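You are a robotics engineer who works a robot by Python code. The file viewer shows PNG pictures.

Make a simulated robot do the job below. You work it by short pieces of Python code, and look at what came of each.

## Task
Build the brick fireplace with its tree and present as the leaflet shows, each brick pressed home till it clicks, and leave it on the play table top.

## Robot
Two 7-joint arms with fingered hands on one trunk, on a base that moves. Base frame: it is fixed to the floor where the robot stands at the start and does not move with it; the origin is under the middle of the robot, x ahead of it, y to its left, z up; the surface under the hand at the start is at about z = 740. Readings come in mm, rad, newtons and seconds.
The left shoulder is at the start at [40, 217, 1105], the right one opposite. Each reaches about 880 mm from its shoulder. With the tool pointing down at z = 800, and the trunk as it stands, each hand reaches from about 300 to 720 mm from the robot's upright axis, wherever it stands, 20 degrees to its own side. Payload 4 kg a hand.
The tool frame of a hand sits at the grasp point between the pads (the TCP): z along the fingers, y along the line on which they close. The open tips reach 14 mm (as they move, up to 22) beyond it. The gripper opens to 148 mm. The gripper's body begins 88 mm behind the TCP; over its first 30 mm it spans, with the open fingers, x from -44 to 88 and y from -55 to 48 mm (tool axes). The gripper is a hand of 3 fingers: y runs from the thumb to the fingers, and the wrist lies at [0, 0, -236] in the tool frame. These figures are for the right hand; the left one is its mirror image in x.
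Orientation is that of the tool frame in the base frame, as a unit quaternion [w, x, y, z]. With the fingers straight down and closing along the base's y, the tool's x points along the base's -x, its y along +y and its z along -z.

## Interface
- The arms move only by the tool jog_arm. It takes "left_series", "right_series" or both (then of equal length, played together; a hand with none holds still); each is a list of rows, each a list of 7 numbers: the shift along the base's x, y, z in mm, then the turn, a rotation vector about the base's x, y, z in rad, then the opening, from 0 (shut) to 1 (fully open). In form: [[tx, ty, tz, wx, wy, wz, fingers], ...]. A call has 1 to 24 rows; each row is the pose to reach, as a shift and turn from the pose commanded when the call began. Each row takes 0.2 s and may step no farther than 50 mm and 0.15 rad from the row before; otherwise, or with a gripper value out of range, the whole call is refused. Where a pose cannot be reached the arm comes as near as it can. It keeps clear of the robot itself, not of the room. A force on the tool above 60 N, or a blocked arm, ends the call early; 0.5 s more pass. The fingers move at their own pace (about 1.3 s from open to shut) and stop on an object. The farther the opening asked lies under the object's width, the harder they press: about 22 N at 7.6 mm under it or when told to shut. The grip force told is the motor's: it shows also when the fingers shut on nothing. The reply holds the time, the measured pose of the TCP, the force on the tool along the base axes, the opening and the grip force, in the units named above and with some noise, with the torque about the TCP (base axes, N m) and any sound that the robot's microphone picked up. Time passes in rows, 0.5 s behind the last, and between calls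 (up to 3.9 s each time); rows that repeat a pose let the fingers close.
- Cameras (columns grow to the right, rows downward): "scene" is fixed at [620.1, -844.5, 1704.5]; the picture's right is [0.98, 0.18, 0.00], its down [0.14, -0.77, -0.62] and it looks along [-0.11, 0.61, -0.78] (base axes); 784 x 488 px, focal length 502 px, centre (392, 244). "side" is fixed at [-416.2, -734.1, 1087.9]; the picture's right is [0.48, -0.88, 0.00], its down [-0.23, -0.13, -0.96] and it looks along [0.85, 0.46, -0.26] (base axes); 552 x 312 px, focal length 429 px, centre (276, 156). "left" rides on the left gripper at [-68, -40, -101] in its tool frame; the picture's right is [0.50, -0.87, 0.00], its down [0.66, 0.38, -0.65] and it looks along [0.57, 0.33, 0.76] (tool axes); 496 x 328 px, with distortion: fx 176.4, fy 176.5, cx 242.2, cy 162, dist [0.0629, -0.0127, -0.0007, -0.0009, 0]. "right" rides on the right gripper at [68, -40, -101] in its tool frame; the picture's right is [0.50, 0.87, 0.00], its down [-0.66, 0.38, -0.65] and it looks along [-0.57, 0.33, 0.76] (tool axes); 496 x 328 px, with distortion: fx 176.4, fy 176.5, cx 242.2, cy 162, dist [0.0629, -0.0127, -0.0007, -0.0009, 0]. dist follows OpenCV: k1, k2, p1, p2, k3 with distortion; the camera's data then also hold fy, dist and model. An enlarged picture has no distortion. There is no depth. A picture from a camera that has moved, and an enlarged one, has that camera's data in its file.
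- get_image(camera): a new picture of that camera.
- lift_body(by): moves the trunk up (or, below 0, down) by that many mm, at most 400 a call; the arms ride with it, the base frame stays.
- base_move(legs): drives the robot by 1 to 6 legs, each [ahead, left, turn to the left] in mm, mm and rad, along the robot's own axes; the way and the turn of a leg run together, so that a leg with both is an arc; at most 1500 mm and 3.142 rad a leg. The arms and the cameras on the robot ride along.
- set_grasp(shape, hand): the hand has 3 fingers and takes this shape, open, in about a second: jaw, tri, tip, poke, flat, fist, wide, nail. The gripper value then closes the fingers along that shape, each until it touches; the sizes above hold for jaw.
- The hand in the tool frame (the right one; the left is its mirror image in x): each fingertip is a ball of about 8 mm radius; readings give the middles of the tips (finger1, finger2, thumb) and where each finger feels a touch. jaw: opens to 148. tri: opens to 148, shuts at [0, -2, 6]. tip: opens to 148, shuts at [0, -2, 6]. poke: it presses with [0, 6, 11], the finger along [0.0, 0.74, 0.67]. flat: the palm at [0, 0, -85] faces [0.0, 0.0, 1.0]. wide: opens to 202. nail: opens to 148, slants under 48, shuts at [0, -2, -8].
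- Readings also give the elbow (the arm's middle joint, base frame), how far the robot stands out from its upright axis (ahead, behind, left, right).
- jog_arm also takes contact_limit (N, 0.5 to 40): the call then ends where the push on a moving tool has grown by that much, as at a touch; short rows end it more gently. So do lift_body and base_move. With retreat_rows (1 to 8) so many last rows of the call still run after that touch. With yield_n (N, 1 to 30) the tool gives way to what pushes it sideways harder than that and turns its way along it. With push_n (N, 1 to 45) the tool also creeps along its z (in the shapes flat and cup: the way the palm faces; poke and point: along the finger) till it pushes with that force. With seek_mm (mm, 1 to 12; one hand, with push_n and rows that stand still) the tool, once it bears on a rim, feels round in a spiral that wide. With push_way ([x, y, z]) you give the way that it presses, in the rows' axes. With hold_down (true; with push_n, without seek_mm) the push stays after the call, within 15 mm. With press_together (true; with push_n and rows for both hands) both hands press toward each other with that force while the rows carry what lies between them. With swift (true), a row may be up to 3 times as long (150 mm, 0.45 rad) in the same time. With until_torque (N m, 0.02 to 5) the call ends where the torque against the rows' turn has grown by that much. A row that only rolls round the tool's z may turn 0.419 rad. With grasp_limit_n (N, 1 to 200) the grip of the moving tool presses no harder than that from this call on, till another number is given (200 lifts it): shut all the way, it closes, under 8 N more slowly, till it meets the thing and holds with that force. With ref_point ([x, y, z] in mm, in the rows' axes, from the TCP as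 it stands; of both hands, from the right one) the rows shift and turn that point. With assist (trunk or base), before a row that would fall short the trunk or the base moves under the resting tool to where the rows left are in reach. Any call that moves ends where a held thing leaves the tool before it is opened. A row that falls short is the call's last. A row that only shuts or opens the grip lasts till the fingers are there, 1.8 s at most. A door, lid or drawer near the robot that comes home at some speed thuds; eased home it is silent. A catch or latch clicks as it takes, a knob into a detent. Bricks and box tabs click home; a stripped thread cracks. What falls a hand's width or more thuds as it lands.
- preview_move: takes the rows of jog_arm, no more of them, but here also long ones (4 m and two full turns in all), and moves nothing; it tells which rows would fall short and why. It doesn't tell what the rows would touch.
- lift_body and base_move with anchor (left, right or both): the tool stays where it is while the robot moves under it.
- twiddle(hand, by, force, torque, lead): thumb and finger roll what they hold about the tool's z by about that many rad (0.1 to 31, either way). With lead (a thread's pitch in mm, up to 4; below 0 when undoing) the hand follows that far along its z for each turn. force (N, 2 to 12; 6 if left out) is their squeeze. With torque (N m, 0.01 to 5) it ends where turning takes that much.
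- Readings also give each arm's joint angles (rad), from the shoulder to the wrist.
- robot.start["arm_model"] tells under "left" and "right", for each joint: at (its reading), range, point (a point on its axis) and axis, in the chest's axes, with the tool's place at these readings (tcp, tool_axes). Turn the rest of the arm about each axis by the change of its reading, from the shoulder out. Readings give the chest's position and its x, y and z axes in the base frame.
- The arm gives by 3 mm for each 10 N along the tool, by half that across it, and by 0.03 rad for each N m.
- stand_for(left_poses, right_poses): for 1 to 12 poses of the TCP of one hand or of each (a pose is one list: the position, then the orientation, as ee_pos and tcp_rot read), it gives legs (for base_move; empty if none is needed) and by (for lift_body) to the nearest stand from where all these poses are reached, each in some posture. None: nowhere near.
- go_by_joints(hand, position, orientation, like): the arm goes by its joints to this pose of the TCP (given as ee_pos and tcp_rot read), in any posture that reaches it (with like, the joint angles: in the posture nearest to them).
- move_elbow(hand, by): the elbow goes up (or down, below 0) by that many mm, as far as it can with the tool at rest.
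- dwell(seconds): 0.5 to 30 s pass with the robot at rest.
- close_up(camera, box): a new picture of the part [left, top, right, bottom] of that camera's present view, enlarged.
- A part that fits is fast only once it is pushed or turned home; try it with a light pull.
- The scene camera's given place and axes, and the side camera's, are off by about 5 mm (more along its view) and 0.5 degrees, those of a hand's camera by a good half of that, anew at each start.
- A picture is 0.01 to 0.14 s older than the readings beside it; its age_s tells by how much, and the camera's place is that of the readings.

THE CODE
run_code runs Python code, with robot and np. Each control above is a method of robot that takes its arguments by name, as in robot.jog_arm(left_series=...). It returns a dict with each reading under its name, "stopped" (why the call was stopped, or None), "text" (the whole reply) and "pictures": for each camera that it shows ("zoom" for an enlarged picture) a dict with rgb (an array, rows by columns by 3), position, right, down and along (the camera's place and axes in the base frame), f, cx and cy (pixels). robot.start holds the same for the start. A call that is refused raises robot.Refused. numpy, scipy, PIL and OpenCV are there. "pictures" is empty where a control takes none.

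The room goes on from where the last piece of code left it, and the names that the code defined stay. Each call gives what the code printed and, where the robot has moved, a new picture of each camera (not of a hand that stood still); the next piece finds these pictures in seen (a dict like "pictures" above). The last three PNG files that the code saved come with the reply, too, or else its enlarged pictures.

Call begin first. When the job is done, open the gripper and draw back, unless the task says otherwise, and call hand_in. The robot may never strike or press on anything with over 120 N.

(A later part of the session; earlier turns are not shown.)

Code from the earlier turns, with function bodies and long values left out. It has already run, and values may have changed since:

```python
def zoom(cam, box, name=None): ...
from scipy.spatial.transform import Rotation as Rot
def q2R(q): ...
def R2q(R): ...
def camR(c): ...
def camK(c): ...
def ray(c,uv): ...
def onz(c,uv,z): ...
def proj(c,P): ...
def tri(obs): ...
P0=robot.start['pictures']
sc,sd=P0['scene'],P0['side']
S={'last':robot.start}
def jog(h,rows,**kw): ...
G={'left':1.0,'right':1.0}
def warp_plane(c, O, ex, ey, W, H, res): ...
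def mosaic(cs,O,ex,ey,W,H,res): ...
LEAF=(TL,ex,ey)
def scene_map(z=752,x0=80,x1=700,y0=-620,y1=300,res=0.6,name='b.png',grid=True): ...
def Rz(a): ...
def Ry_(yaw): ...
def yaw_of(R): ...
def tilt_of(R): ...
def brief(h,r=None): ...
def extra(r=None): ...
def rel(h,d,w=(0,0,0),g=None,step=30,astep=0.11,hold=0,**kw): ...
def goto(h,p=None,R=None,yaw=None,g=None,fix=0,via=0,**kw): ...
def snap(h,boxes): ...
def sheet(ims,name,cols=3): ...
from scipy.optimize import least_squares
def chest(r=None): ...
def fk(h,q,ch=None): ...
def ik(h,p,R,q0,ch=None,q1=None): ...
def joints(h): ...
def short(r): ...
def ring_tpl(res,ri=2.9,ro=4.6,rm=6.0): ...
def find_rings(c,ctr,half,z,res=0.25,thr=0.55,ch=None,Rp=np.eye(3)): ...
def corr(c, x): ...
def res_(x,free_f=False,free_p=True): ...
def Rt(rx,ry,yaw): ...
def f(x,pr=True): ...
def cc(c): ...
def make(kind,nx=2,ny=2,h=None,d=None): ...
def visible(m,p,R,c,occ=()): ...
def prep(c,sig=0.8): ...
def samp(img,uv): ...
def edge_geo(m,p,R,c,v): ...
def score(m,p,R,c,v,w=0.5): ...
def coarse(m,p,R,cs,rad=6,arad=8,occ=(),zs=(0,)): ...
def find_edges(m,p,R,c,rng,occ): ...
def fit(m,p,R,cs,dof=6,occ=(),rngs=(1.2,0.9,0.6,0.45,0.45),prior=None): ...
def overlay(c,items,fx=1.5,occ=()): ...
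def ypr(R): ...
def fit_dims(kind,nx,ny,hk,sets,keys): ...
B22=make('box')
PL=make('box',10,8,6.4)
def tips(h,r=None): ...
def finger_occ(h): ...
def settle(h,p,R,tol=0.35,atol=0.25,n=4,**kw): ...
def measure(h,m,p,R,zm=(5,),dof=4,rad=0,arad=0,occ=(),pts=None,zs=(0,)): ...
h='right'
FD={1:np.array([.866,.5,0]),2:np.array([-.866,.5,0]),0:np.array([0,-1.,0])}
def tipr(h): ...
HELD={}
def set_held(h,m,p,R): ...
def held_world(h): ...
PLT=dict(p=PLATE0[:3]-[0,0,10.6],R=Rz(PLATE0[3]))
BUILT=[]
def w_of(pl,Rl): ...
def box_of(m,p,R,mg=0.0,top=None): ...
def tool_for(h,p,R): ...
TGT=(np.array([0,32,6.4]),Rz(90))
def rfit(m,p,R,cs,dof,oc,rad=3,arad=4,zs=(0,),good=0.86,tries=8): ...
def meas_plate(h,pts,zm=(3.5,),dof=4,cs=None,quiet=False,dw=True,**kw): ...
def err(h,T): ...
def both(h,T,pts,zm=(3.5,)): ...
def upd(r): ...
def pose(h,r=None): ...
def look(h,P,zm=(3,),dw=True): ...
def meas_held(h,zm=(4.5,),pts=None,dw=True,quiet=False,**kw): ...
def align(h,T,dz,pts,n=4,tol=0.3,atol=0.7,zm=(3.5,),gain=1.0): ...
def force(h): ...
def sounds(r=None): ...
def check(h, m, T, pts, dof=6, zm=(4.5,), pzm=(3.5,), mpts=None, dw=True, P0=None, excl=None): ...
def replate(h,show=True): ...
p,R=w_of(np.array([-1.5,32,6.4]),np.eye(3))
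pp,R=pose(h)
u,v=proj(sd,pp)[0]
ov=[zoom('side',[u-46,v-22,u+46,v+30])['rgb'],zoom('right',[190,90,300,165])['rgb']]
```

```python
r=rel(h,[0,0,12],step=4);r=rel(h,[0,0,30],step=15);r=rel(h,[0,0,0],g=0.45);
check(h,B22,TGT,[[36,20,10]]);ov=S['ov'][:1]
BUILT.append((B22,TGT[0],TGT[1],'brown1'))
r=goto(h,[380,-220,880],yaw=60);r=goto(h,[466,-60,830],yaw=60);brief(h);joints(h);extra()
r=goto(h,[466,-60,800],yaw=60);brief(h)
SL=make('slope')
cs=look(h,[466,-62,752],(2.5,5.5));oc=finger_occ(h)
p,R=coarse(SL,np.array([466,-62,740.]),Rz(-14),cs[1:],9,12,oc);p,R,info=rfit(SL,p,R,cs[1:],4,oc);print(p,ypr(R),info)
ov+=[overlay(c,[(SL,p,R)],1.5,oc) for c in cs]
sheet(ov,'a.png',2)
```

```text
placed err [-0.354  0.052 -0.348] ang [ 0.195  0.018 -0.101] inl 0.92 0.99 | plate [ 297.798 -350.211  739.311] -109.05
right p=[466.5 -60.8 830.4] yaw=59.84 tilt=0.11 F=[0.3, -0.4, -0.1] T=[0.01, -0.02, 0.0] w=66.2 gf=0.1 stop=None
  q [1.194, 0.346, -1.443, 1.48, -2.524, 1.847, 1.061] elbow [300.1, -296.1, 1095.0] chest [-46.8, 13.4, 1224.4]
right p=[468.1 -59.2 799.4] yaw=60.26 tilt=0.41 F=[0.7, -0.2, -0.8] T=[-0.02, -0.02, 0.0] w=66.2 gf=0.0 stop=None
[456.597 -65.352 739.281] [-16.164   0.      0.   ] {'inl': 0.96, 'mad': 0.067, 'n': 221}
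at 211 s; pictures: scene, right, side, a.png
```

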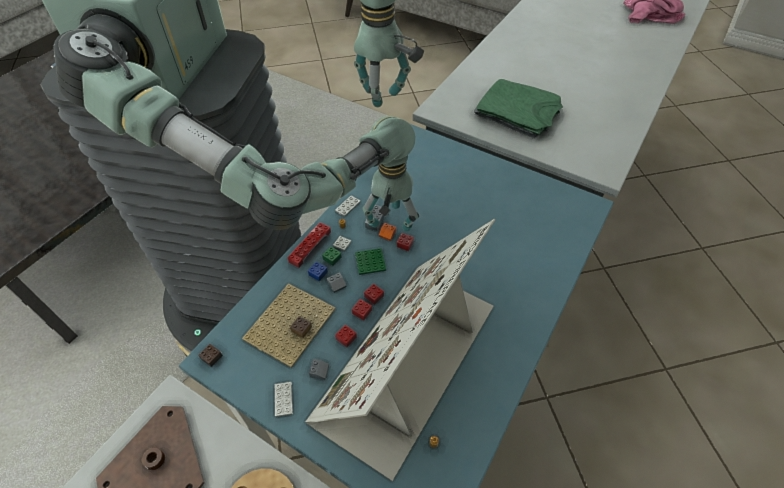

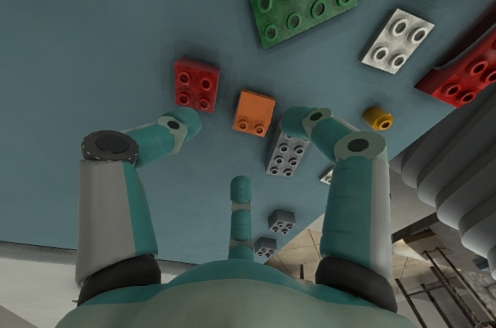

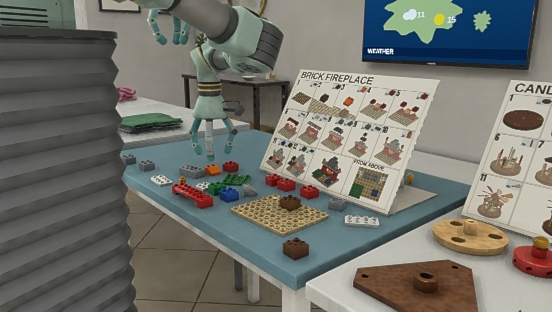

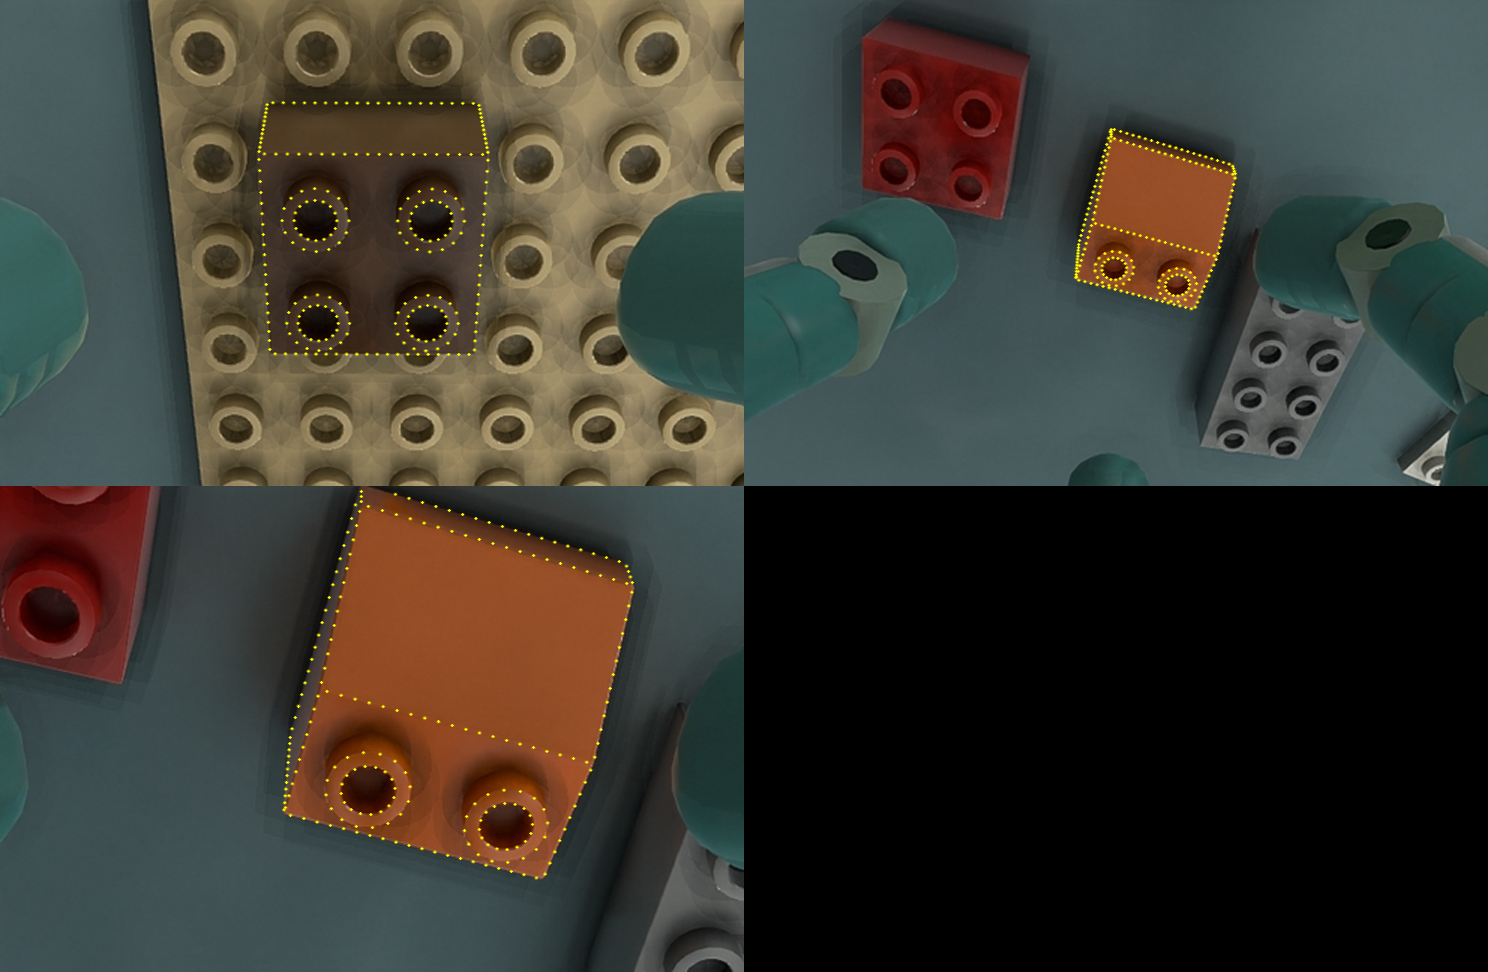

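```python
B24=make('box',4,2);P24=make('box',4,2,6.4);P22=make('box',2,2,6.4);P44=make('box',4,4,6.4);AR=make('arch',8,2);CA=make('round',1,1,19.2)
ZT=739.8
PARTS={'orange':dict(m=SL,p=np.array([456.6,-65.35,ZT]),R=Rz(-16.16))}
XS=np.zeros(6)
def slook(P,k=6,cam='scene'):
    c=corr(P0[cam],XS if cam=='scene' else XD);u,v=proj(c,P)[0];H,W=c['rgb'].shape[:2];w,hh=W/k,H/k
    l=float(np.clip(u-w/2,0,W-w));t=float(np.clip(v-hh/2,0,H-hh))
    return corr(zoom(cam,[l,t,l+w,t+hh]),XS if cam=='scene' else XD)
XD=np.zeros(6)
r=goto(h,[466,-60,900],yaw=60);r=goto(h,[330,-200,950],yaw=60);r=goto(h,[200,-330,960],yaw=60);brief(h);joints(h);extra()
pairs=[]
for m,p,R,off in [(PL,PLT['p'],PLT['R'],[4,3,0]),(SL,PARTS['orange']['p'],PARTS['orange']['R'],[9,7,0])]:
    c=slook(p,5);p1,R1=coarse(m,p+off,R,[c],6,4);p1,R1,info=fit(m,p1,R1,[c],3);print(p1-p,ypr(R1)[0]-ypr(R)[0],info)
    Q=np.c_[m['studs'],np.full(len(m['studs']),m['h']+4.2)];Q=Q[[0,7,72,79]] if len(Q)>10 else Q
    pairs.append((Q@R.T+p,proj(P0['scene'],Q@R1.T+p1)))
s=least_squares(lambda x:np.r_[np.concatenate([(proj(corr(P0['scene'],x),Q)-uv).ravel()/0.3 for Q,uv in pairs]),x[:3]/6,np.degrees(x[3:])/0.5],np.zeros(6));XS=s.x;print(XS,s.fun)
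guess={'grey_a':(B22,128,446,-110),'grey_b':(B22,279,478,-110),'grey24':(B24,527,452,-98.4),'red4':(B22,634,309,-103),'white24a':(P24,493,581,-115),'candle_a':(CA,588,583,0),'white22':(P22,699,554,-103),'green22':(B22,759,585,-113),'blue':(B22,848,622,-113),'arch':(AR,715,690,-111.6),'green44':(P44,765,427,-69),'slope_a':(SL,869,544,36.5),'red1':(B22,907,378,-116),'red2':(B22,982,411,-112),'red3':(B22,1097,447,-115),'slope_b':(SL,1234,521,88),'white24b':(P24,1360,590,-70.5),'brown2':(B22,1246,891,-112),'candle_b':(CA,1405,93,0)}
ims=[]
for nm,(m,u,v,yw) in guess.items():
    uv=proj(P0['scene'],[700-v*.6,300-u*.6,759]);q=onz(corr(P0['scene'],XS),uv,ZT+m['h']+4.2)[0]
    R=Rz(yw);p=q-R@np.r_[m['studs'].mean(0),m['h']+4.2];c=slook(q)
    p1,R1=coarse(m,p,R,[c],4.5,8 if m is not CA else 0);p1,R1,info=fit(m,p1,R1,[c],3 if m is not CA else 2)
    PARTS[nm]=dict(m=m,p=p1,R=R1);print(nm,p1,ypr(R1)[0].round(1),(p1-p).round(1),info)
    im=overlay(c,[(m,p1,R1)],1);u,v=proj(c,p1+[0,0,10])[0].astype(int);ims.append(im[max(0,v-150):v+150,max(0,u-170):u+170])
sheet(ims,'a.png',5)
```

```text
right p=[ 212.9 -329.9  956.3] yaw=59.23 tilt=0.23 F=[0.5, 0.5, -0.7] T=[0.0, -0.01, -0.03] w=66.2 gf=0.0 stop=None
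  q [1.21, 1.459, -1.311, 2.553, -2.283, 1.869, 1.035] elbow [35.2, -563.4, 1206.5] chest [-48.9, 12.7, 1225.1]
   > right hand out of reach, approached as far as the arm can: row 14 (row 14: joint 4 at its end (1 is at the shoulder); short by 10.0 mm and 0.0 rad)
[6.405 2.003 0.   ] -0.46330064493356815 {'inl': 0.33, 'mad': 0.385, 'n': 2927}
[9.941 6.618 0.   ] 0.002892951996372517 {'inl': 0.6, 'mad': 0.184, 'n': 216}
[ 3.272 -2.346 11.071  0.004  0.011  0.001] [ 0.211 -1.529  1.186 -1.452 -0.52   0.479  0.379  0.729 -0.735  0.83  -0.599  0.964  0.545 -0.391  1.845  0.455  1.287  0.171]
grey_a [421.743 209.642 739.8  ] -109.9 [-0.3  1.4  0. ] {'inl': 0.81, 'mad': 0.109, 'n': 269}
grey_b [403.567 120.593 739.8  ] -109.9 [-0.2  1.   0. ] {'inl': 0.82, 'mad': 0.119, 'n': 269}
grey24 [418.771 -24.024 739.8  ] -100.3 [-1.4  2.1  0. ] {'inl': 0.83, 'mad': 0.107, 'n': 453}
red4 [504.972 -88.073 739.8  ] -103.5 [-0.3  0.8  0. ] {'inl': 0.84, 'mad': 0.094, 'n': 274}
white24a [338.368   7.533 739.8  ] -116.1 [-1.5  2.4  0. ] {'inl': 0.8, 'mad': 0.135, 'n': 414}
candle_a [341.386 -58.866 739.8  ] -2.6 [-1.5  3.3  0. ] {'inl': 0.78, 'mad': 0.124, 'n': 78}
white22 [ 354.282 -115.116  739.8  ] -106.8 [-2.6  2.7  0. ] {'inl': 0.9, 'mad': 0.116, 'n': 253}
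green22 [ 341.665 -161.413  739.8  ] -116.6 [-0.7  1.5  0. ] {'inl': 0.88, 'mad': 0.081, 'n': 279}
blue [ 320.849 -210.113  739.8  ] -112.2 [0.1 5.4 0. ] {'inl': 0.93, 'mad': 0.072, 'n': 281}
arch [ 280.025 -137.006  739.8  ] -110.7 [0.1 0.2 0. ] {'inl': 0.73, 'mad': 0.124, 'n': 729}
green44 [ 435.871 -161.947  739.8  ] -68.7 [ 2.4 -4.9  0. ] {'inl': 0.36, 'mad': 0.311, 'n': 574}
slope_a [ 372.039 -232.278  739.8  ] 41.2 [0.2 1.9 0. ] {'inl': 0.76, 'mad': 0.093, 'n': 213}
red1 [ 461.839 -247.132  739.8  ] -121.2 [-3.8  2.6  0. ] {'inl': 0.96, 'mad': 0.062, 'n': 284}
red2 [ 444.073 -291.577  739.8  ] -112.7 [-2.3  2.5  0. ] {'inl': 0.87, 'mad': 0.064, 'n': 283}
red3 [ 425.48  -360.084  739.8  ] -117.7 [-0.   1.9  0. ] {'inl': 0.86, 'mad': 0.093, 'n': 282}
slope_b [ 390.143 -442.16   739.8  ] 91.0 [-0.   1.3  0. ] {'inl': 0.84, 'mad': 0.081, 'n': 225}
white24b [ 337.011 -512.445  739.8  ] -70.6 [-0.9  1.1  0. ] {'inl': 0.75, 'mad': 0.125, 'n': 443}
brown2 [ 162.224 -453.836  739.8  ] -114.0 [-0.  -2.4  0. ] {'inl': 0.82, 'mad': 0.079, 'n': 282}
candle_b [ 637.137 -541.291  739.8  ] -2.6 [0.6 1.5 0. ] {'inl': 0.94, 'mad': 0.08, 'n': 83}
at 215 s; pictures: scene, right, side, a.png
```

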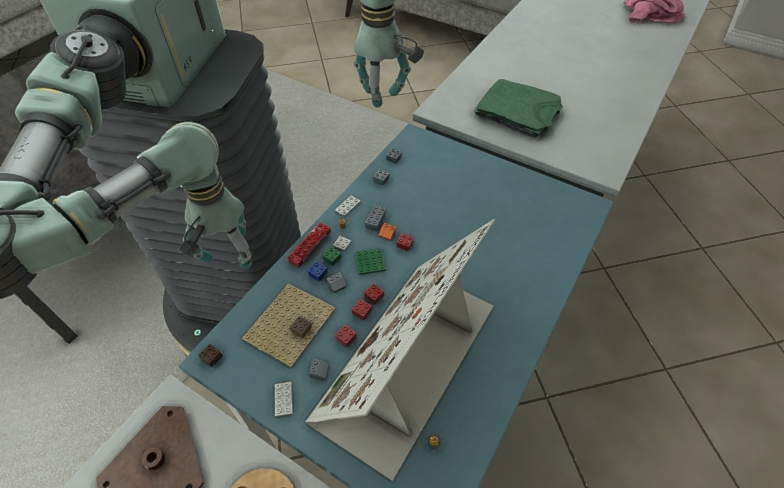

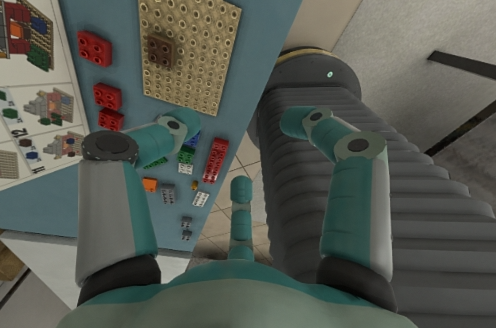

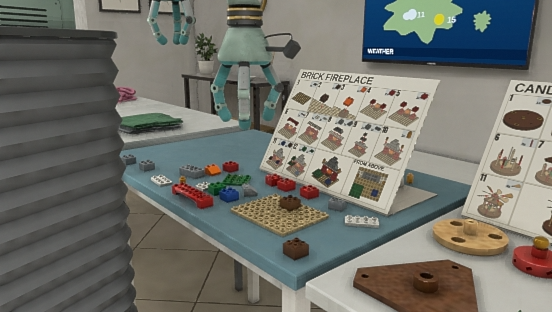

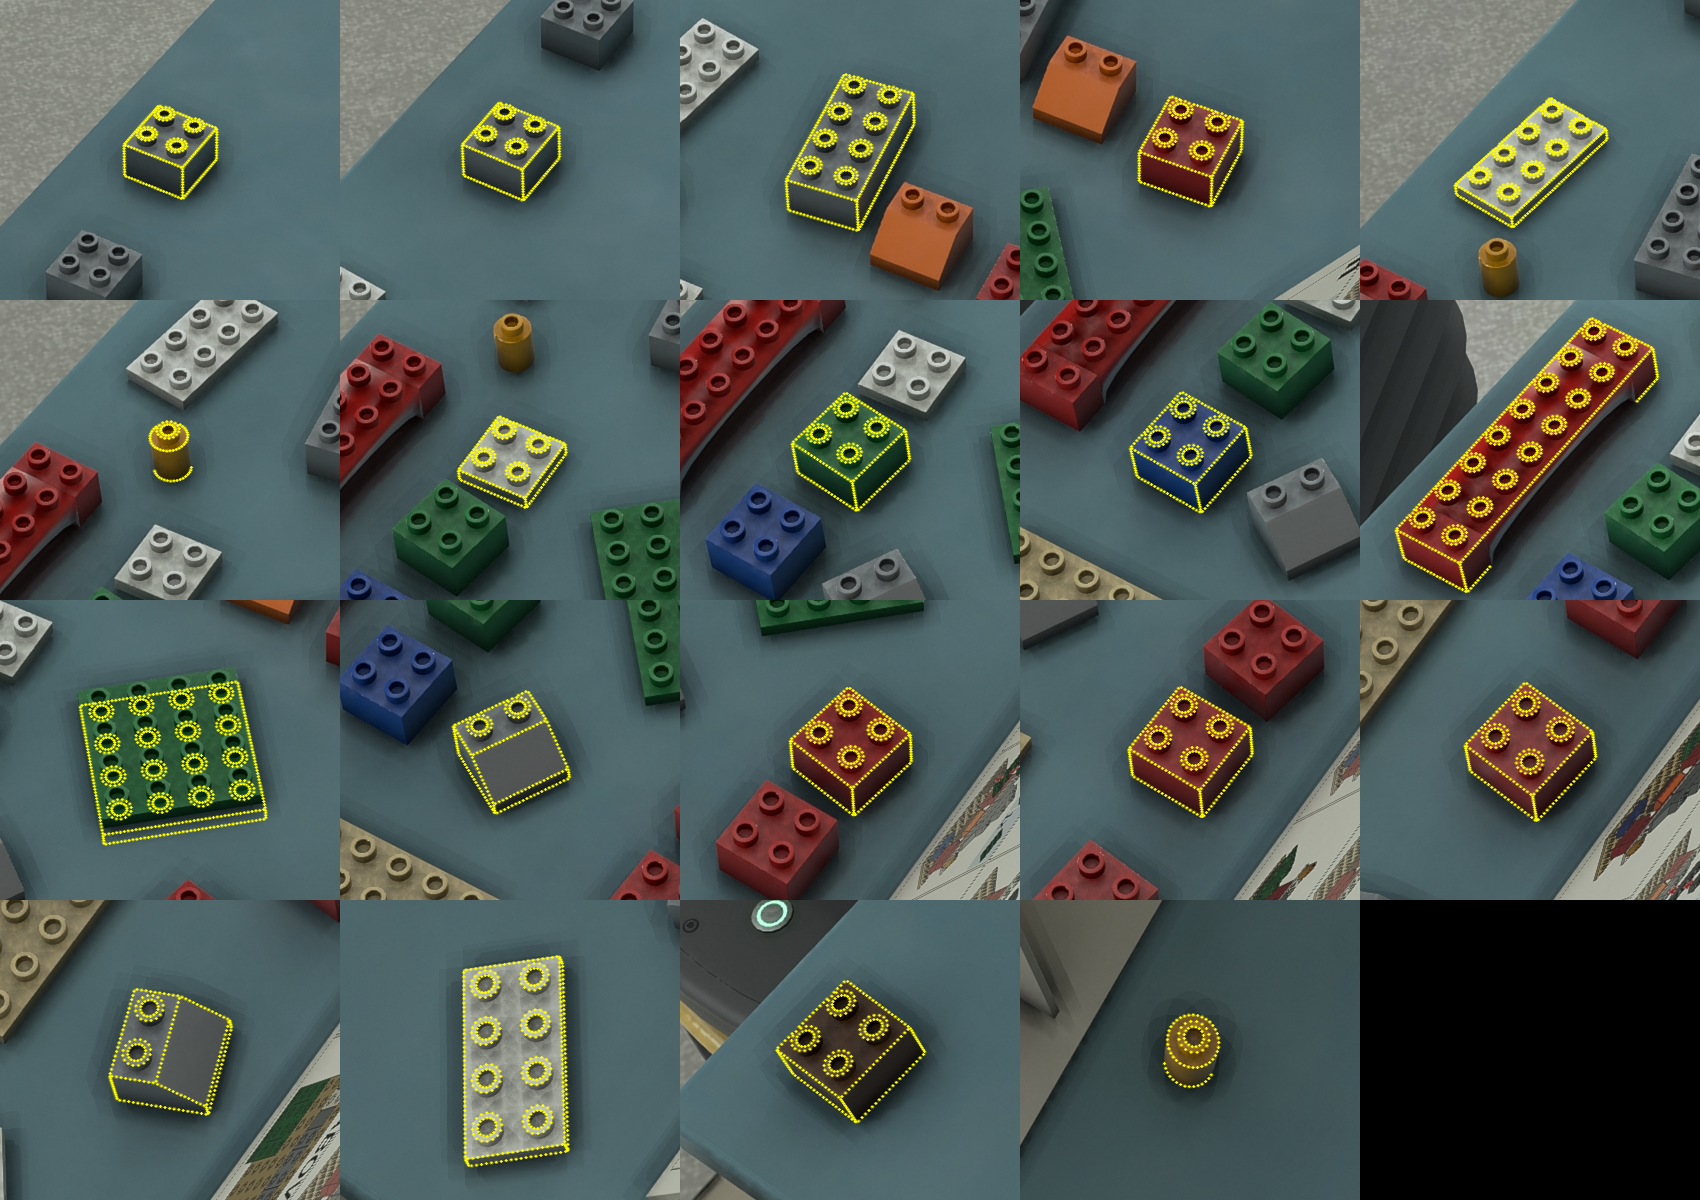

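```python
q=PARTS['green44'];c=slook(q['p']);p1,R1=coarse(P44,q['p']+[-4,7,0],q['R'],[c],4.5,4);p1,R1,info=fit(P44,p1,R1,[c],3);print(p1,info);q.update(p=p1,R=R1)
def hand_spheres(tp,tR,r,cam=True):
    C=[];Rr=[]
    for f in FD.values():
        pts=[(r,6,9.5),(r+7.5,-0.5,9.5),(r+15,-7,9.5),(r+19,-17,9.5),(min(r+23,r*0.5+42),-27,10),(min(r+28,r*0.45+44),-37,11),(min(r+22,r*0.3+42),-55,11),(42,-75,12)]
        for a,z,rad in pts: C.append(f*a+[0,0,z]);Rr.append(rad)
    for a in np.arange(12)*np.pi/6: C.append([36*np.cos(a),36*np.sin(a),-100]);Rr.append(14)
    if cam: C.append([80,-46,-113]);Rr.append(24)
    return np.array(C)@tR.T+tp,np.array(Rr)
def box_dist(C,m,p,R):
    A=(C-p)@R
    if m['kind']=='round': return np.hypot(np.maximum(np.hypot(A[:,0],A[:,1])-7.8,0),np.maximum(A[:,2]-23.4,0))
    def bd(lo,hi): return np.linalg.norm(np.maximum(np.maximum(np.array(lo)-A,A-hi),0),axis=1)
    if m['kind']=='slope':
        d=np.min([bd([-m['a'],y,0],[m['a'],m['b'],6.4+12.8*(y+m['b'])/m['b']]) for y in np.linspace(-m['b'],0,6)],axis=0)
    else: d=bd([-m['a'],-m['b'],0],[m['a'],m['b'],m['h']])
    ds=np.hypot(np.maximum(np.linalg.norm(A[:,None,:2]-m['studs'][None],axis=2).min(1)-4.6,0),np.maximum(np.maximum(A[:,2]-m['h']-4.2,m['h']-A[:,2]),0))
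    return np.minimum(d,ds)
LN=np.cross(LEAF[2],LEAF[1]);LN=LN*np.sign(-LN[0])
def clearance(tp,tR,r,skip=(),plate=True):
    C,Rr=hand_spheres(tp,tR,r);out=[]
    items=[(k,v['m'],v['p'],v['R']) for k,v in PARTS.items()]+[(nm,m,*w_of(pl,Rl)) for m,pl,Rl,nm in BUILT]+([('plate',PL,PLT['p'],PLT['R'])] if plate else [])
    for k,m,p,R in items:
        if k not in skip: out.append((round(float((box_dist(C,m,p,R)-Rr).min()),1),k))
    A=C-LEAF[0];u=A@LEAF[1];v=A@LEAF[2]
    out.append((round(float((np.sqrt((A@LN)**2+np.maximum(np.maximum(-u,u-420),0)**2+np.maximum(np.maximum(-v,v-300),0)**2)-Rr).min())-5,1),'leaflet'))
    return sorted(out)[:2]
FAZ={2:30,1:150,0:-90}
def grasp_pose(m,p,R,az,fing=2,hz=20.5,sh=4.0,mid=False):
    # az: direction of the face finger in the part's frame (deg); grips the last 2x2 cell at that side
    f=Rz(az)[:,0];ext=abs(f[0])*m['a']+abs(f[1])*m['b']
    c=f*(ext-15.72+sh) if m['kind']!='round' else np.zeros(3)
    return p+R@(c+[0,0,hz]),R@Ry_(az-FAZ[fing])
def options(nm,r=33.2,azs=(0,90,180,270),hz=20.5,**kw):
    q=PARTS[nm]
    for az in azs:
        tp,tR=grasp_pose(q['m'],q['p'],q['R'],az,hz=hz,**kw);print(nm,'az',az,'yaw',round(yaw_of(tR)),clearance(tp,tR,r,(nm,)))
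options('orange',hz=16)
for n in ['red1','red2','red3','red4','grey_a','grey_b','brown2','blue','green22']: options(n)
for n in ['arch','grey24']: options(n,azs=(0,180))
for n in ['white24a','white24b']: options(n,azs=(0,180),hz=14.5)
options('white22',hz=14.5);options('slope_a',hz=16,azs=(90,270));options('slope_b',hz=16,azs=(90,270))
```

```text
[ 433.355 -155.078  739.8  ] {'inl': 0.86, 'mad': 0.102, 'n': 717}
orange az 0 yaw -46 [(-9.5, 'red4'), (4.2, 'grey24')]
orange az 90 yaw 44 [(-9.3, 'red4'), (2.3, 'grey24')]
orange az 180 yaw 134 [(-9.5, 'grey24'), (8.7, 'green44')]
orange az 270 yaw -136 [(-9.5, 'grey24'), (0.2, 'red4')]
red1 az 0 yaw -151 [(-9.5, 'red2'), (6.4, 'leaflet')]
red1 az 90 yaw -61 [(-3.7, 'red2'), (0.0, 'leaflet')]
red1 az 180 yaw 29 [(9.0, 'red2'), (11.7, 'leaflet')]
red1 az 270 yaw 119 [(-9.5, 'red2'), (6.5, 'leaflet')]
red2 az 0 yaw -143 [(-2.9, 'red3'), (8.1, 'leaflet')]
red2 az 90 yaw -53 [(-7.7, 'red1'), (-1.0, 'leaflet')]
red2 az 180 yaw 37 [(-9.5, 'red1'), (8.2, 'leaflet')]
red2 az 270 yaw 127 [(-8.2, 'red1'), (5.1, 'leaflet')]
red3 az 0 yaw -148 [(-1.2, 'leaflet'), (14.8, 'slope_b')]
red3 az 90 yaw -58 [(-8.6, 'leaflet'), (4.5, 'red2')]
red3 az 180 yaw 32 [(-1.1, 'red2'), (2.1, 'leaflet')]
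red3 az 270 yaw 122 [(-2.4, 'leaflet'), (11.5, 'plate')]
red4 az 0 yaw -133 [(-7.4, 'orange'), (26.8, 'green44')]
red4 az 90 yaw -43 [(12.3, 'orange'), (18.8, 'green44')]
red4 az 180 yaw 47 [(4.2, 'orange'), (18.3, 'green44')]
red4 az 270 yaw 137 [(-6.4, 'orange'), (22.8, 'grey24')]
grey_a az 0 yaw -140 [(14.0, 'grey_b'), (123.0, 'white24a')]
grey_a az 90 yaw -50 [(28.4, 'grey_b'), (132.6, 'white24a')]
grey_a az 180 yaw 40 [(46.7, 'grey_b'), (135.6, 'white24a')]
grey_a az 270 yaw 130 [(24.0, 'grey_b'), (136.5, 'white24a')]
grey_b az 0 yaw -140 [(41.7, 'white24a'), (46.7, 'grey_a')]
grey_b az 90 yaw -50 [(24.0, 'grey_a'), (49.3, 'white24a')]
grey_b az 180 yaw 40 [(14.0, 'grey_a'), (68.9, 'white24a')]
grey_b az 270 yaw 130 [(28.4, 'grey_a'), (53.3, 'grey24')]
brown2 az 0 yaw -144 [(41.4, 'plate'), (99.8, 'white24b')]
brown2 az 90 yaw -54 [(43.4, 'plate'), (93.4, 'white24b')]
brown2 az 180 yaw 36 [(26.0, 'plate'), (111.8, 'white24b')]
brown2 az 270 yaw 126 [(22.5, 'plate'), (105.8, 'brown1')]
blue az 0 yaw -142 [(1.0, 'slope_a'), (1.4, 'arch')]
blue az 90 yaw -52 [(-9.3, 'slope_a'), (-5.8, 'green22')]
blue az 180 yaw 38 [(-9.4, 'green22'), (-2.3, 'slope_a')]
blue az 270 yaw 128 [(-7.3, 'green22'), (-5.4, 'arch')]
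green22 az 0 yaw -147 [(-9.4, 'blue'), (4.4, 'arch')]
green22 az 90 yaw -57 [(-5.0, 'blue'), (-3.1, 'white22')]
green22 az 180 yaw 33 [(-5.6, 'white22'), (1.4, 'arch')]
green22 az 270 yaw 123 [(-7.5, 'blue'), (-4.6, 'arch')]
arch az 0 yaw -141 [(5.2, 'blue'), (7.5, 'green22')]
arch az 180 yaw 39 [(8.3, 'green22'), (9.2, 'white22')]
grey24 az 0 yaw -130 [(3.9, 'orange'), (26.4, 'white24a')]
grey24 az 180 yaw 50 [(6.5, 'orange'), (28.3, 'white24a')]
white24a az 0 yaw -146 [(14.2, 'arch'), (14.7, 'candle_a')]
white24a az 180 yaw 34 [(20.3, 'grey24'), (33.2, 'grey_b')]
white24b az 0 yaw -101 [(26.3, 'slope_b'), (29.9, 'leaflet')]
white24b az 180 yaw 79 [(6.6, 'plate'), (24.9, 'leaflet')]
white22 az 0 yaw -137 [(-9.5, 'green22'), (-5.7, 'arch')]
white22 az 90 yaw -47 [(-8.0, 'green22'), (-5.4, 'candle_a')]
white22 az 180 yaw 43 [(-3.4, 'arch'), (3.5, 'green44')]
white22 az 270 yaw 133 [(-9.5, 'arch'), (-9.5, 'green22')]
slope_a az 90 yaw 101 [(-6.4, 'blue'), (5.3, 'green22')]
slope_a az 270 yaw -79 [(4.2, 'blue'), (17.3, 'green44')]
slope_b az 90 yaw 151 [(2.5, 'leaflet'), (5.6, 'plate')]
slope_b az 270 yaw -29 [(-6.2, 'leaflet'), (17.1, 'plate')]
at 215 s; pictures: 500_zoom.png
```

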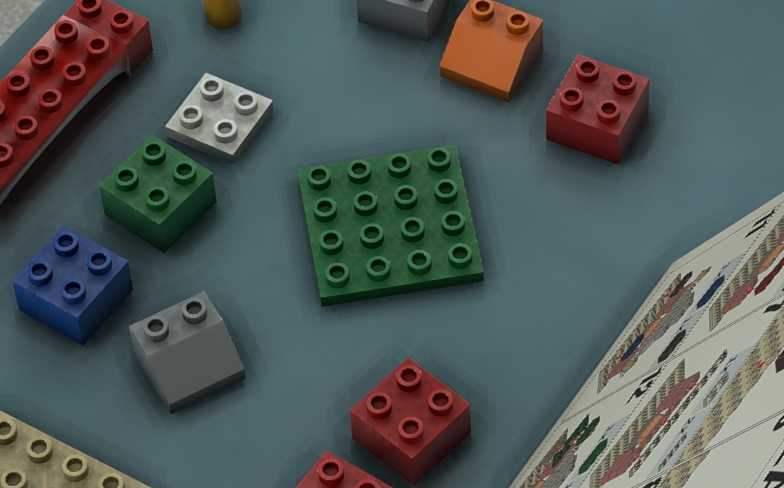

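```python
G['left']=0.24
r=rel('left',[-80,300,0],step=30);brief('left');extra()
def unw(y): return (y+80)%360-80
class Halt(Exception): pass
def chk(r):
    if r['stopped'] or short(r):
        extra(r);raise Halt(str(r['stopped']))
    return r
def moveto(h,p,R,g=None,step=30,**kw):
    p0,R0=pose(h);y0,y1=unw(yaw_of(R0)),unw(yaw_of(R))
    n=int(np.ceil(abs(y1-y0)/120)) or 1
    for i in range(1,n+1):
        Ri=R if i==n else Ry_(y0+(y1-y0)*i/n)
        r=chk(goto(h,p0+(np.array(p,float)-p0)*i/n,R=Ri,g=g,step=step,**kw))
    return r
def travel(h,p,R,zs=860,g=None,step=30):
    p=np.array(p,float);p0,R0=pose(h)
    if p0[2]<zs-8: chk(rel(h,[0,0,zs-p0[2]],step=20))
    moveto(h,[p[0],p[1],max(zs,p[2])],R,g=g,step=step)
    if p[2]<zs-1: moveto(h,p,R,step=20)
def setg(h,g,n=2,**kw):
    G[h]=g;r=jog(h,[[0,0,0,0,0,0,g]]*n,**kw)
    for i in range(4):
        if g==0 or abs(r[h+'_grip_width']-148*g)<3: break
        r=jog(h,[[0,0,0,0,0,0,g]]*2,**kw)
    return r
def meas_part(h,nm,zm=(4.5,),rad=4.5,dof=4,pts=None):
    q=PARTS[nm];m=q['m'];pts=pts if pts is not None else m.get('pts',[[0,0,m['h']*0.7]])
    cs=look(h,np.array(pts)@q['R'].T+q['p'],m.get('zm',zm))
    oc=finger_occ(h)+[box_of(v['m'],v['p'],v['R']) for k,v in PARTS.items() if k!=nm and np.linalg.norm(v['p']-q['p'])<90]
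    p,R,info=rfit(m,q['p'],q['R'],cs,dof,oc,rad=rad,arad=4 if m['kind']!='round' else 0)
    if m['kind']=='round': R=q['R']
    print(nm,p,ypr(R),'moved',p-q['p'],info);S['ov']=[overlay(c,[(m,p,R)],1.5,oc) for c in cs]
    if info['inl']<0.6 or abs(p[2]-ZT)>3.5: sheet(S['ov'],'a.png',2);raise Halt('poor fit')
    q.update(p=p,R=R)
def approach(h,nm,az,fing=2,hz=20.5,sh=4.0,g=0.34,zs=860,up=26,minclr=0.5):
    q=PARTS[nm];gp=lambda:grasp_pose(q['m'],q['p'],q['R'],az,fing,hz,sh)
    tp,tR=gp();travel(h,tp+[0,0,up],tR,zs,g=g);setg(h,g,1)
    meas_part(h,nm);tp,tR=gp();cl=clearance(tp,tR,8+74*g,(nm,));print('clearance',cl,'yaw',round(yaw_of(tR)))
    if cl[0][0]<minclr: raise Halt('clearance')
    chk(goto(h,tp+[0,0,up-2],R=tR,step=5));chk(rel(h,[0,0,-(up-5)],step=4,contact_limit=4))
    for i in range(4):
        meas_part(h,nm);tp,tR=gp();p0,R0=pose(h);d=tp-p0;w=Rot.from_matrix(tR@R0.T).as_rotvec()
        if np.abs(d).max()<0.6 and np.degrees(np.abs(w).max())<0.8: break
        chk(rel(h,d,w if np.degrees(np.abs(w).max())>0.5 else [0,0,0],step=2,hold=1,contact_limit=4))
    print('at grasp, off by',d,'F',force(h))
def grab(h,nm,lim=8,lift=40):
    q=PARTS[nm];p0=pose(h);set_held(h,q['m'],q['p'],q['R'])
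    r=setg(h,0,3,grasp_limit_n=lim);r=upd(robot.dwell(seconds=0.6));brief(h);tipr(h)
    meas_held(h,rad=6,arad=8);ov=S['ov'];HELD[h]['nm']=nm
    if lift:
        chk(rel(h,[0,0,lift],step=6));meas_held(h);ov+=S['ov'];PARTS.pop(nm);print('grip',S['last'][h+'_grip_width'],S['last'][h+'_grip_force'])
    S['ov']=ov
approach(h,'red4',180);ov=S['ov'];grab(h,'red4');sheet(ov+S['ov'],'a.png',2)
```

```text
left p=[ 349.9  314.6 1089.9] yaw=0.00 tilt=0.26 F=[-0.3, 0.2, -1.2] T=[-0.01, -0.02, 0.02] w=34.6 gf=0.1 stop=None
red4 [503.339 -89.191 739.001] [-103.596    0.       0.   ] moved [-1.633 -1.118 -0.799] {'inl': 0.99, 'mad': 0.073, 'n': 248}
clearance [(3.8, 'orange'), (16.6, 'green44')] yaw 46
red4 [504.391 -89.502 739.924] [-103.547    0.       0.   ] moved [ 1.051 -0.311  0.923] {'inl': 0.99, 'mad': 0.051, 'n': 244}
red4 [503.935 -89.819 740.749] [-103.612    0.       0.   ] moved [-0.456 -0.317  0.825] {'inl': 0.96, 'mad': 0.059, 'n': 244}
red4 [504.177 -90.587 739.871] [-103.614    0.       0.   ] moved [ 0.243 -0.768 -0.878] {'inl': 0.92, 'mad': 0.05, 'n': 242}
at grasp, off by [-0.465  0.005  0.066] F [ 0.22 -0.13 -0.02]
right p=[505.1 -87.9 759.5] yaw=46.26 tilt=0.36 F=[0.1, -0.1, 0.2] T=[0.0, 0.0, 0.02] w=29.8 gf=7.3 stop=None | right_touch: [[17.6, 6.8, 4.9], [-7.9, 4.4, 5.1], [1.1, -21.0, 5.7]]
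  tips r [23.461 14.589 22.704] az [ 31.048 151.327 -91.01 ] z [5.3 4.6 5.7]
held in tool [ 4.261 -4.277 19.515] moved [ 0.458 -2.703 -0.922] turned [-0.077 -1.86  -0.523] world [505.711 -92.684 740.806] [-103.08    -1.224   -1.4  ] {'inl': 1.0, 'mad': 0.041, 'n': 221}
held in tool [ 4.012 -4.408 19.866] moved [-0.25  -0.131  0.352] turned [0.858 0.239 0.082] world [505.964 -91.668 779.452] [-103.15    -1.673   -0.551] {'inl': 0.99, 'mad': 0.039, 'n': 219}
grip 29.1 8.1
at 235 s; pictures: scene, right, left, side, a.png
```

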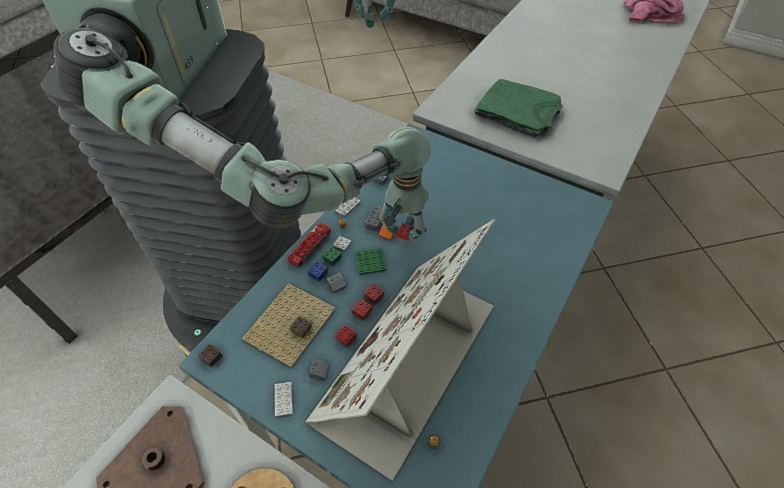

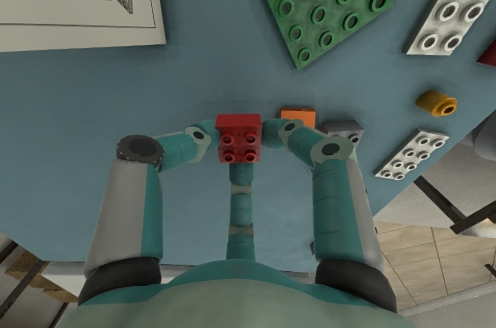

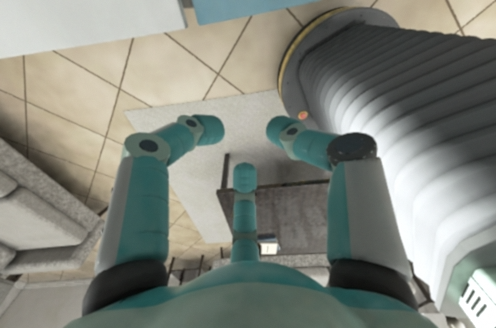

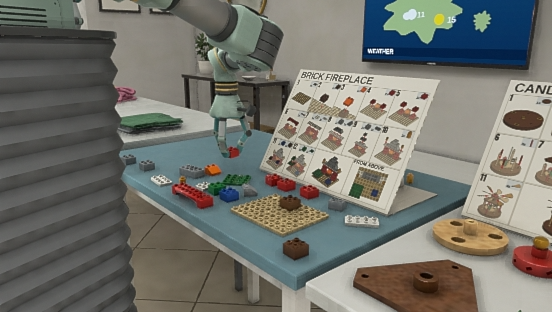

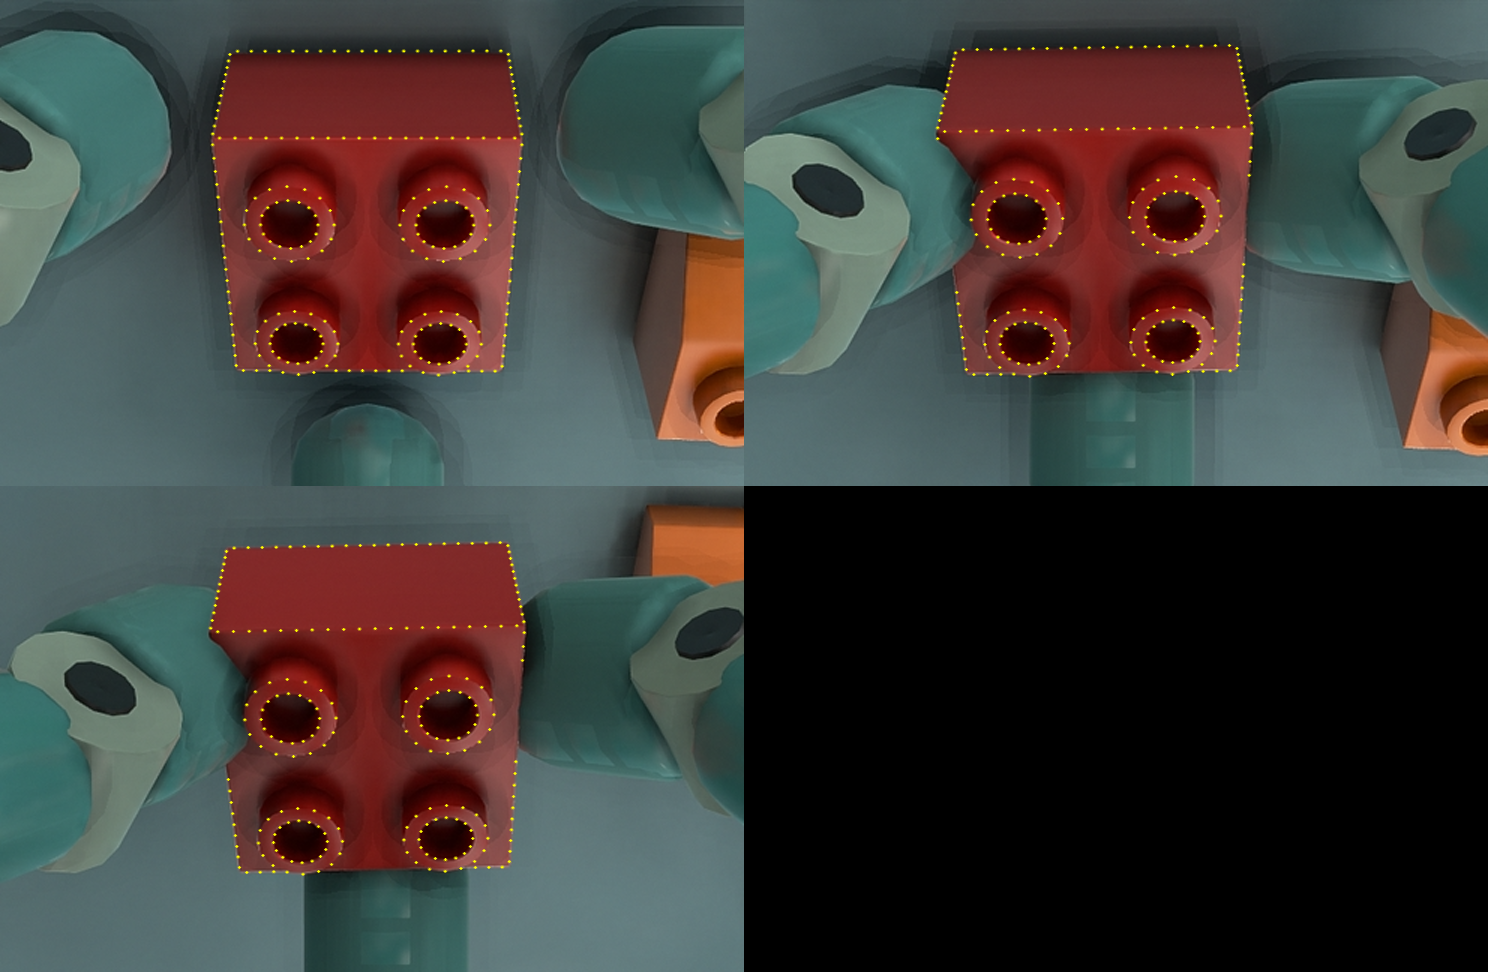

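```python
def release(h,g=0.33,up=30):
    H=HELD.pop(h);r=setg(h,g,2);print('released',r[h+'_grip_width'],force(h),r.get(h+'_touch'))
    r=rel(h,[0,0,up],step=6)
    if r['stopped']: rel(h,[0,0,up*0.7],step=6)
    return H
def putdown(h,xy,yaw,zs=860):
    H=HELD[h];p=np.r_[xy,ZT];R=Rz(yaw);tp,tR=tool_for(h,p,R);cl=clearance(tp,tR,33);print('clearance',cl,'tool yaw',yaw_of(tR))
    if cl[0][0]<2: raise Halt('clearance')
    travel(h,tp+[0,0,15],tR,zs,step=25);meas_held(h);tp,tR=tool_for(h,p,R)
    chk(goto(h,tp+[0,0,4],R=tR,step=4))
    r=rel(h,[0,0,-7],step=0.8,contact_limit=1.2);print(r['stopped'],force(h))
    r=upd(robot.dwell(seconds=0.5));F=force(h)
    if F[2]>1.5: rel(h,[0,0,(F[2]-0.8)/2.3],hold=1)
    p,R=meas_held(h);print('F',force(h));release(h)
    PARTS[H['nm']]=dict(m=H['m'],p=np.r_[p[:2],ZT],R=Rz(ypr(R)[0]));meas_part(h,H['nm'])
putdown(h,[238,-482],-109);sheet(S['ov'],'a.png',2)
options('orange',hz=16,sh=5);options('orange',hz=16,sh=2)
```

```text
clearance [(11.8, 'plate'), (15.8, 'brown2')] tool yaw 40.413511898942154
held in tool [ 4.222 -4.556 19.804] moved [ 0.21  -0.148 -0.062] turned [-0.959  0.737  0.554] world [ 235.617 -481.56   753.967] [-109.498    1.321   -0.24 ] {'inl': 0.96, 'mad': 0.041, 'n': 219}
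STOPPED stopped in row 9 (right hand): the force on the tool changed by as much as was asked; the commanded pose now lies on the row's line, as far along as the tool got
stopped in row 9 (right hand): the force on the tool changed by as much as was asked; the commanded pose now lies on the row's line, as far along as the tool got [-0.1 -0.1  0. ]
held in tool [ 4.388 -4.549 19.652] moved [ 0.166  0.007 -0.152] turned [-0.832 -0.389 -0.673] world [ 239.08  -479.349  738.14 ] [-108.319    0.185   -0.979] {'inl': 0.98, 'mad': 0.043, 'n': 218}
F [ 0.16  0.39 -0.21]
released 48.5 [-0.16 -0.09  0.09] None
Traceback (most recent call last):
  File "code40", line 17, in <module>
    putdown(h,[238,-482],-109);sheet(S['ov'],'a.png',2)
    ~~~~~~~^^^^^^^^^^^^^^^^^^^
  File "code40", line 16, in putdown
    PARTS[H['nm']]=dict(m=H['m'],p=np.r_[p[:2],ZT],R=Rz(ypr(R)[0]));meas_part(h,H['nm'])
          ~^^^^^^
KeyError: 'nm'
at 250 s; pictures: scene, right, side, 536_zoom.png, 542_zoom.png
```

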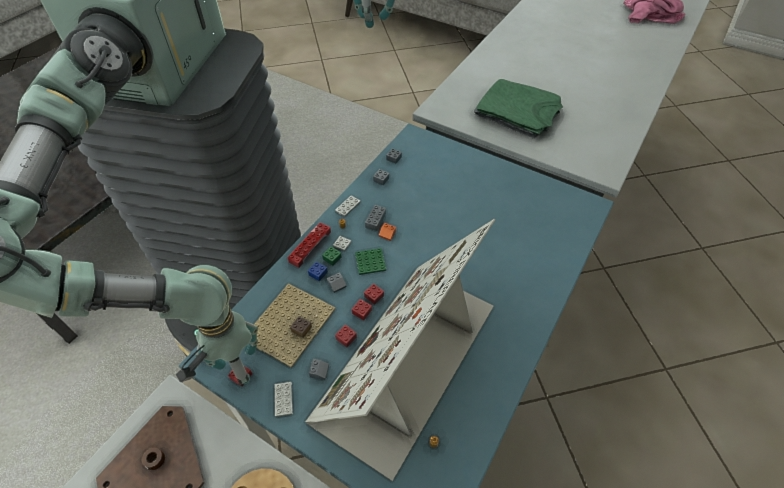

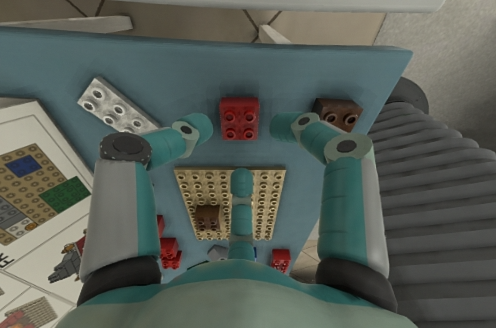

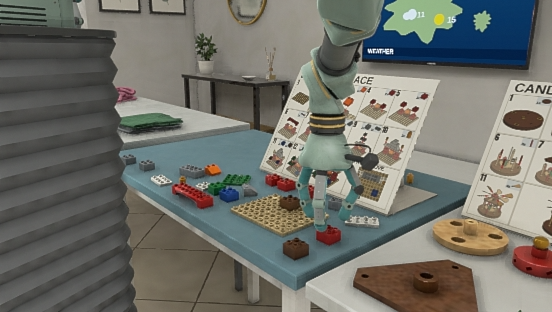

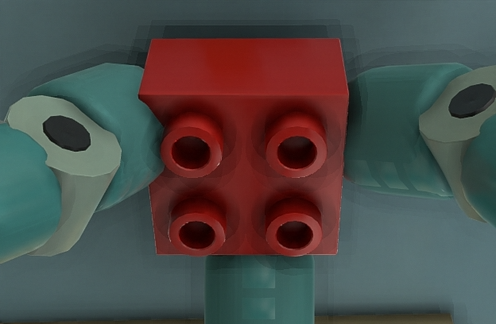

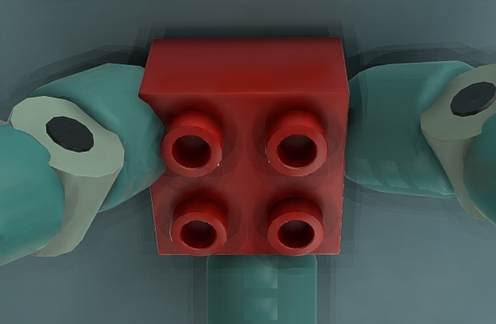

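```python
def set_held(h,m,p,R):
    tp,tR=pose(h);HELD[h]=dict(m=m,p=(p-tp)@tR,R=tR.T@R,nm=HELD.get(h,{}).get('nm'))
PARTS['red4']=dict(m=B22,p=np.array([239,-479.4,ZT]),R=Rz(-108.3));meas_part(h,'red4')
options('orange',hz=17,sh=5)
approach(h,'orange',90,hz=17,sh=5,g=0.33);ov=S['ov'];grab(h,'orange');sheet(ov+S['ov'],'a.png',2)
```

```text
red4 [ 239.634 -482.177  740.793] [-109.28    0.      0.  ] moved [ 0.634 -2.777  0.993] {'inl': 0.98, 'mad': 0.071, 'n': 246}
orange az 0 yaw -46 [(5.5, 'grey24'), (17.6, 'green44')]
orange az 90 yaw 44 [(1.3, 'grey24'), (32.6, 'green44')]
orange az 180 yaw 134 [(-9.5, 'grey24'), (8.9, 'green44')]
orange az 270 yaw -136 [(-9.5, 'grey24'), (3.0, 'green44')]
orange [456.18  -66.06  739.564] [-15.827   0.      0.   ] moved [-0.42  -0.71  -0.236] {'inl': 0.92, 'mad': 0.096, 'n': 191}
clearance [(1.9, 'grey24'), (31.9, 'green44')] yaw 44
orange [455.887 -64.681 739.339] [-16.064   0.      0.   ] moved [-0.292  1.379 -0.226] {'inl': 0.96, 'mad': 0.09, 'n': 188}
orange [455.52  -65.636 739.993] [-16.019   0.      0.   ] moved [-0.367 -0.955  0.654] {'inl': 0.88, 'mad': 0.088, 'n': 184}
orange [455.439 -66.742 740.742] [-16.046   0.      0.   ] moved [-0.081 -1.106  0.749] {'inl': 0.9, 'mad': 0.071, 'n': 187}
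at grasp, off by [-0.584  0.069  0.29 ] F [ 0.06 -0.24  0.16]
right p=[458.4 -61.8 755.9] yaw=43.94 tilt=0.26 F=[0.7, 0.8, 0.5] T=[0.0, 0.01, 0.02] w=26.8 gf=6.0 stop=None | right_touch: [[19.0, 7.6, 5.3], [0.3, -0.6, 5.5], [3.1, -19.6, 4.6]]
  tips r [25.281  6.49  24.1  ] az [ 31.741 146.31  -90.238] z [5.  5.  5.1]
held in tool [13.809 -6.814 15.308] moved [ 9.054 -4.754 -1.385] turned [-1.655 -3.215  1.316] world [452.415 -76.868 742.386] [-17.36   -1.199  -3.401] {'inl': 0.96, 'mad': 0.053, 'n': 141}
held in tool [13.454 -6.293 15.696] moved [-0.355  0.521  0.388] turned [-0.638 -0.278 -0.178] world [453.516 -75.503 781.223] [-17.267  -0.916  -4.085] {'inl': 0.98, 'mad': 0.051, 'n': 192}
grip 26.8 7.8
at 270 s; pictures: scene, right, side, a.png
```

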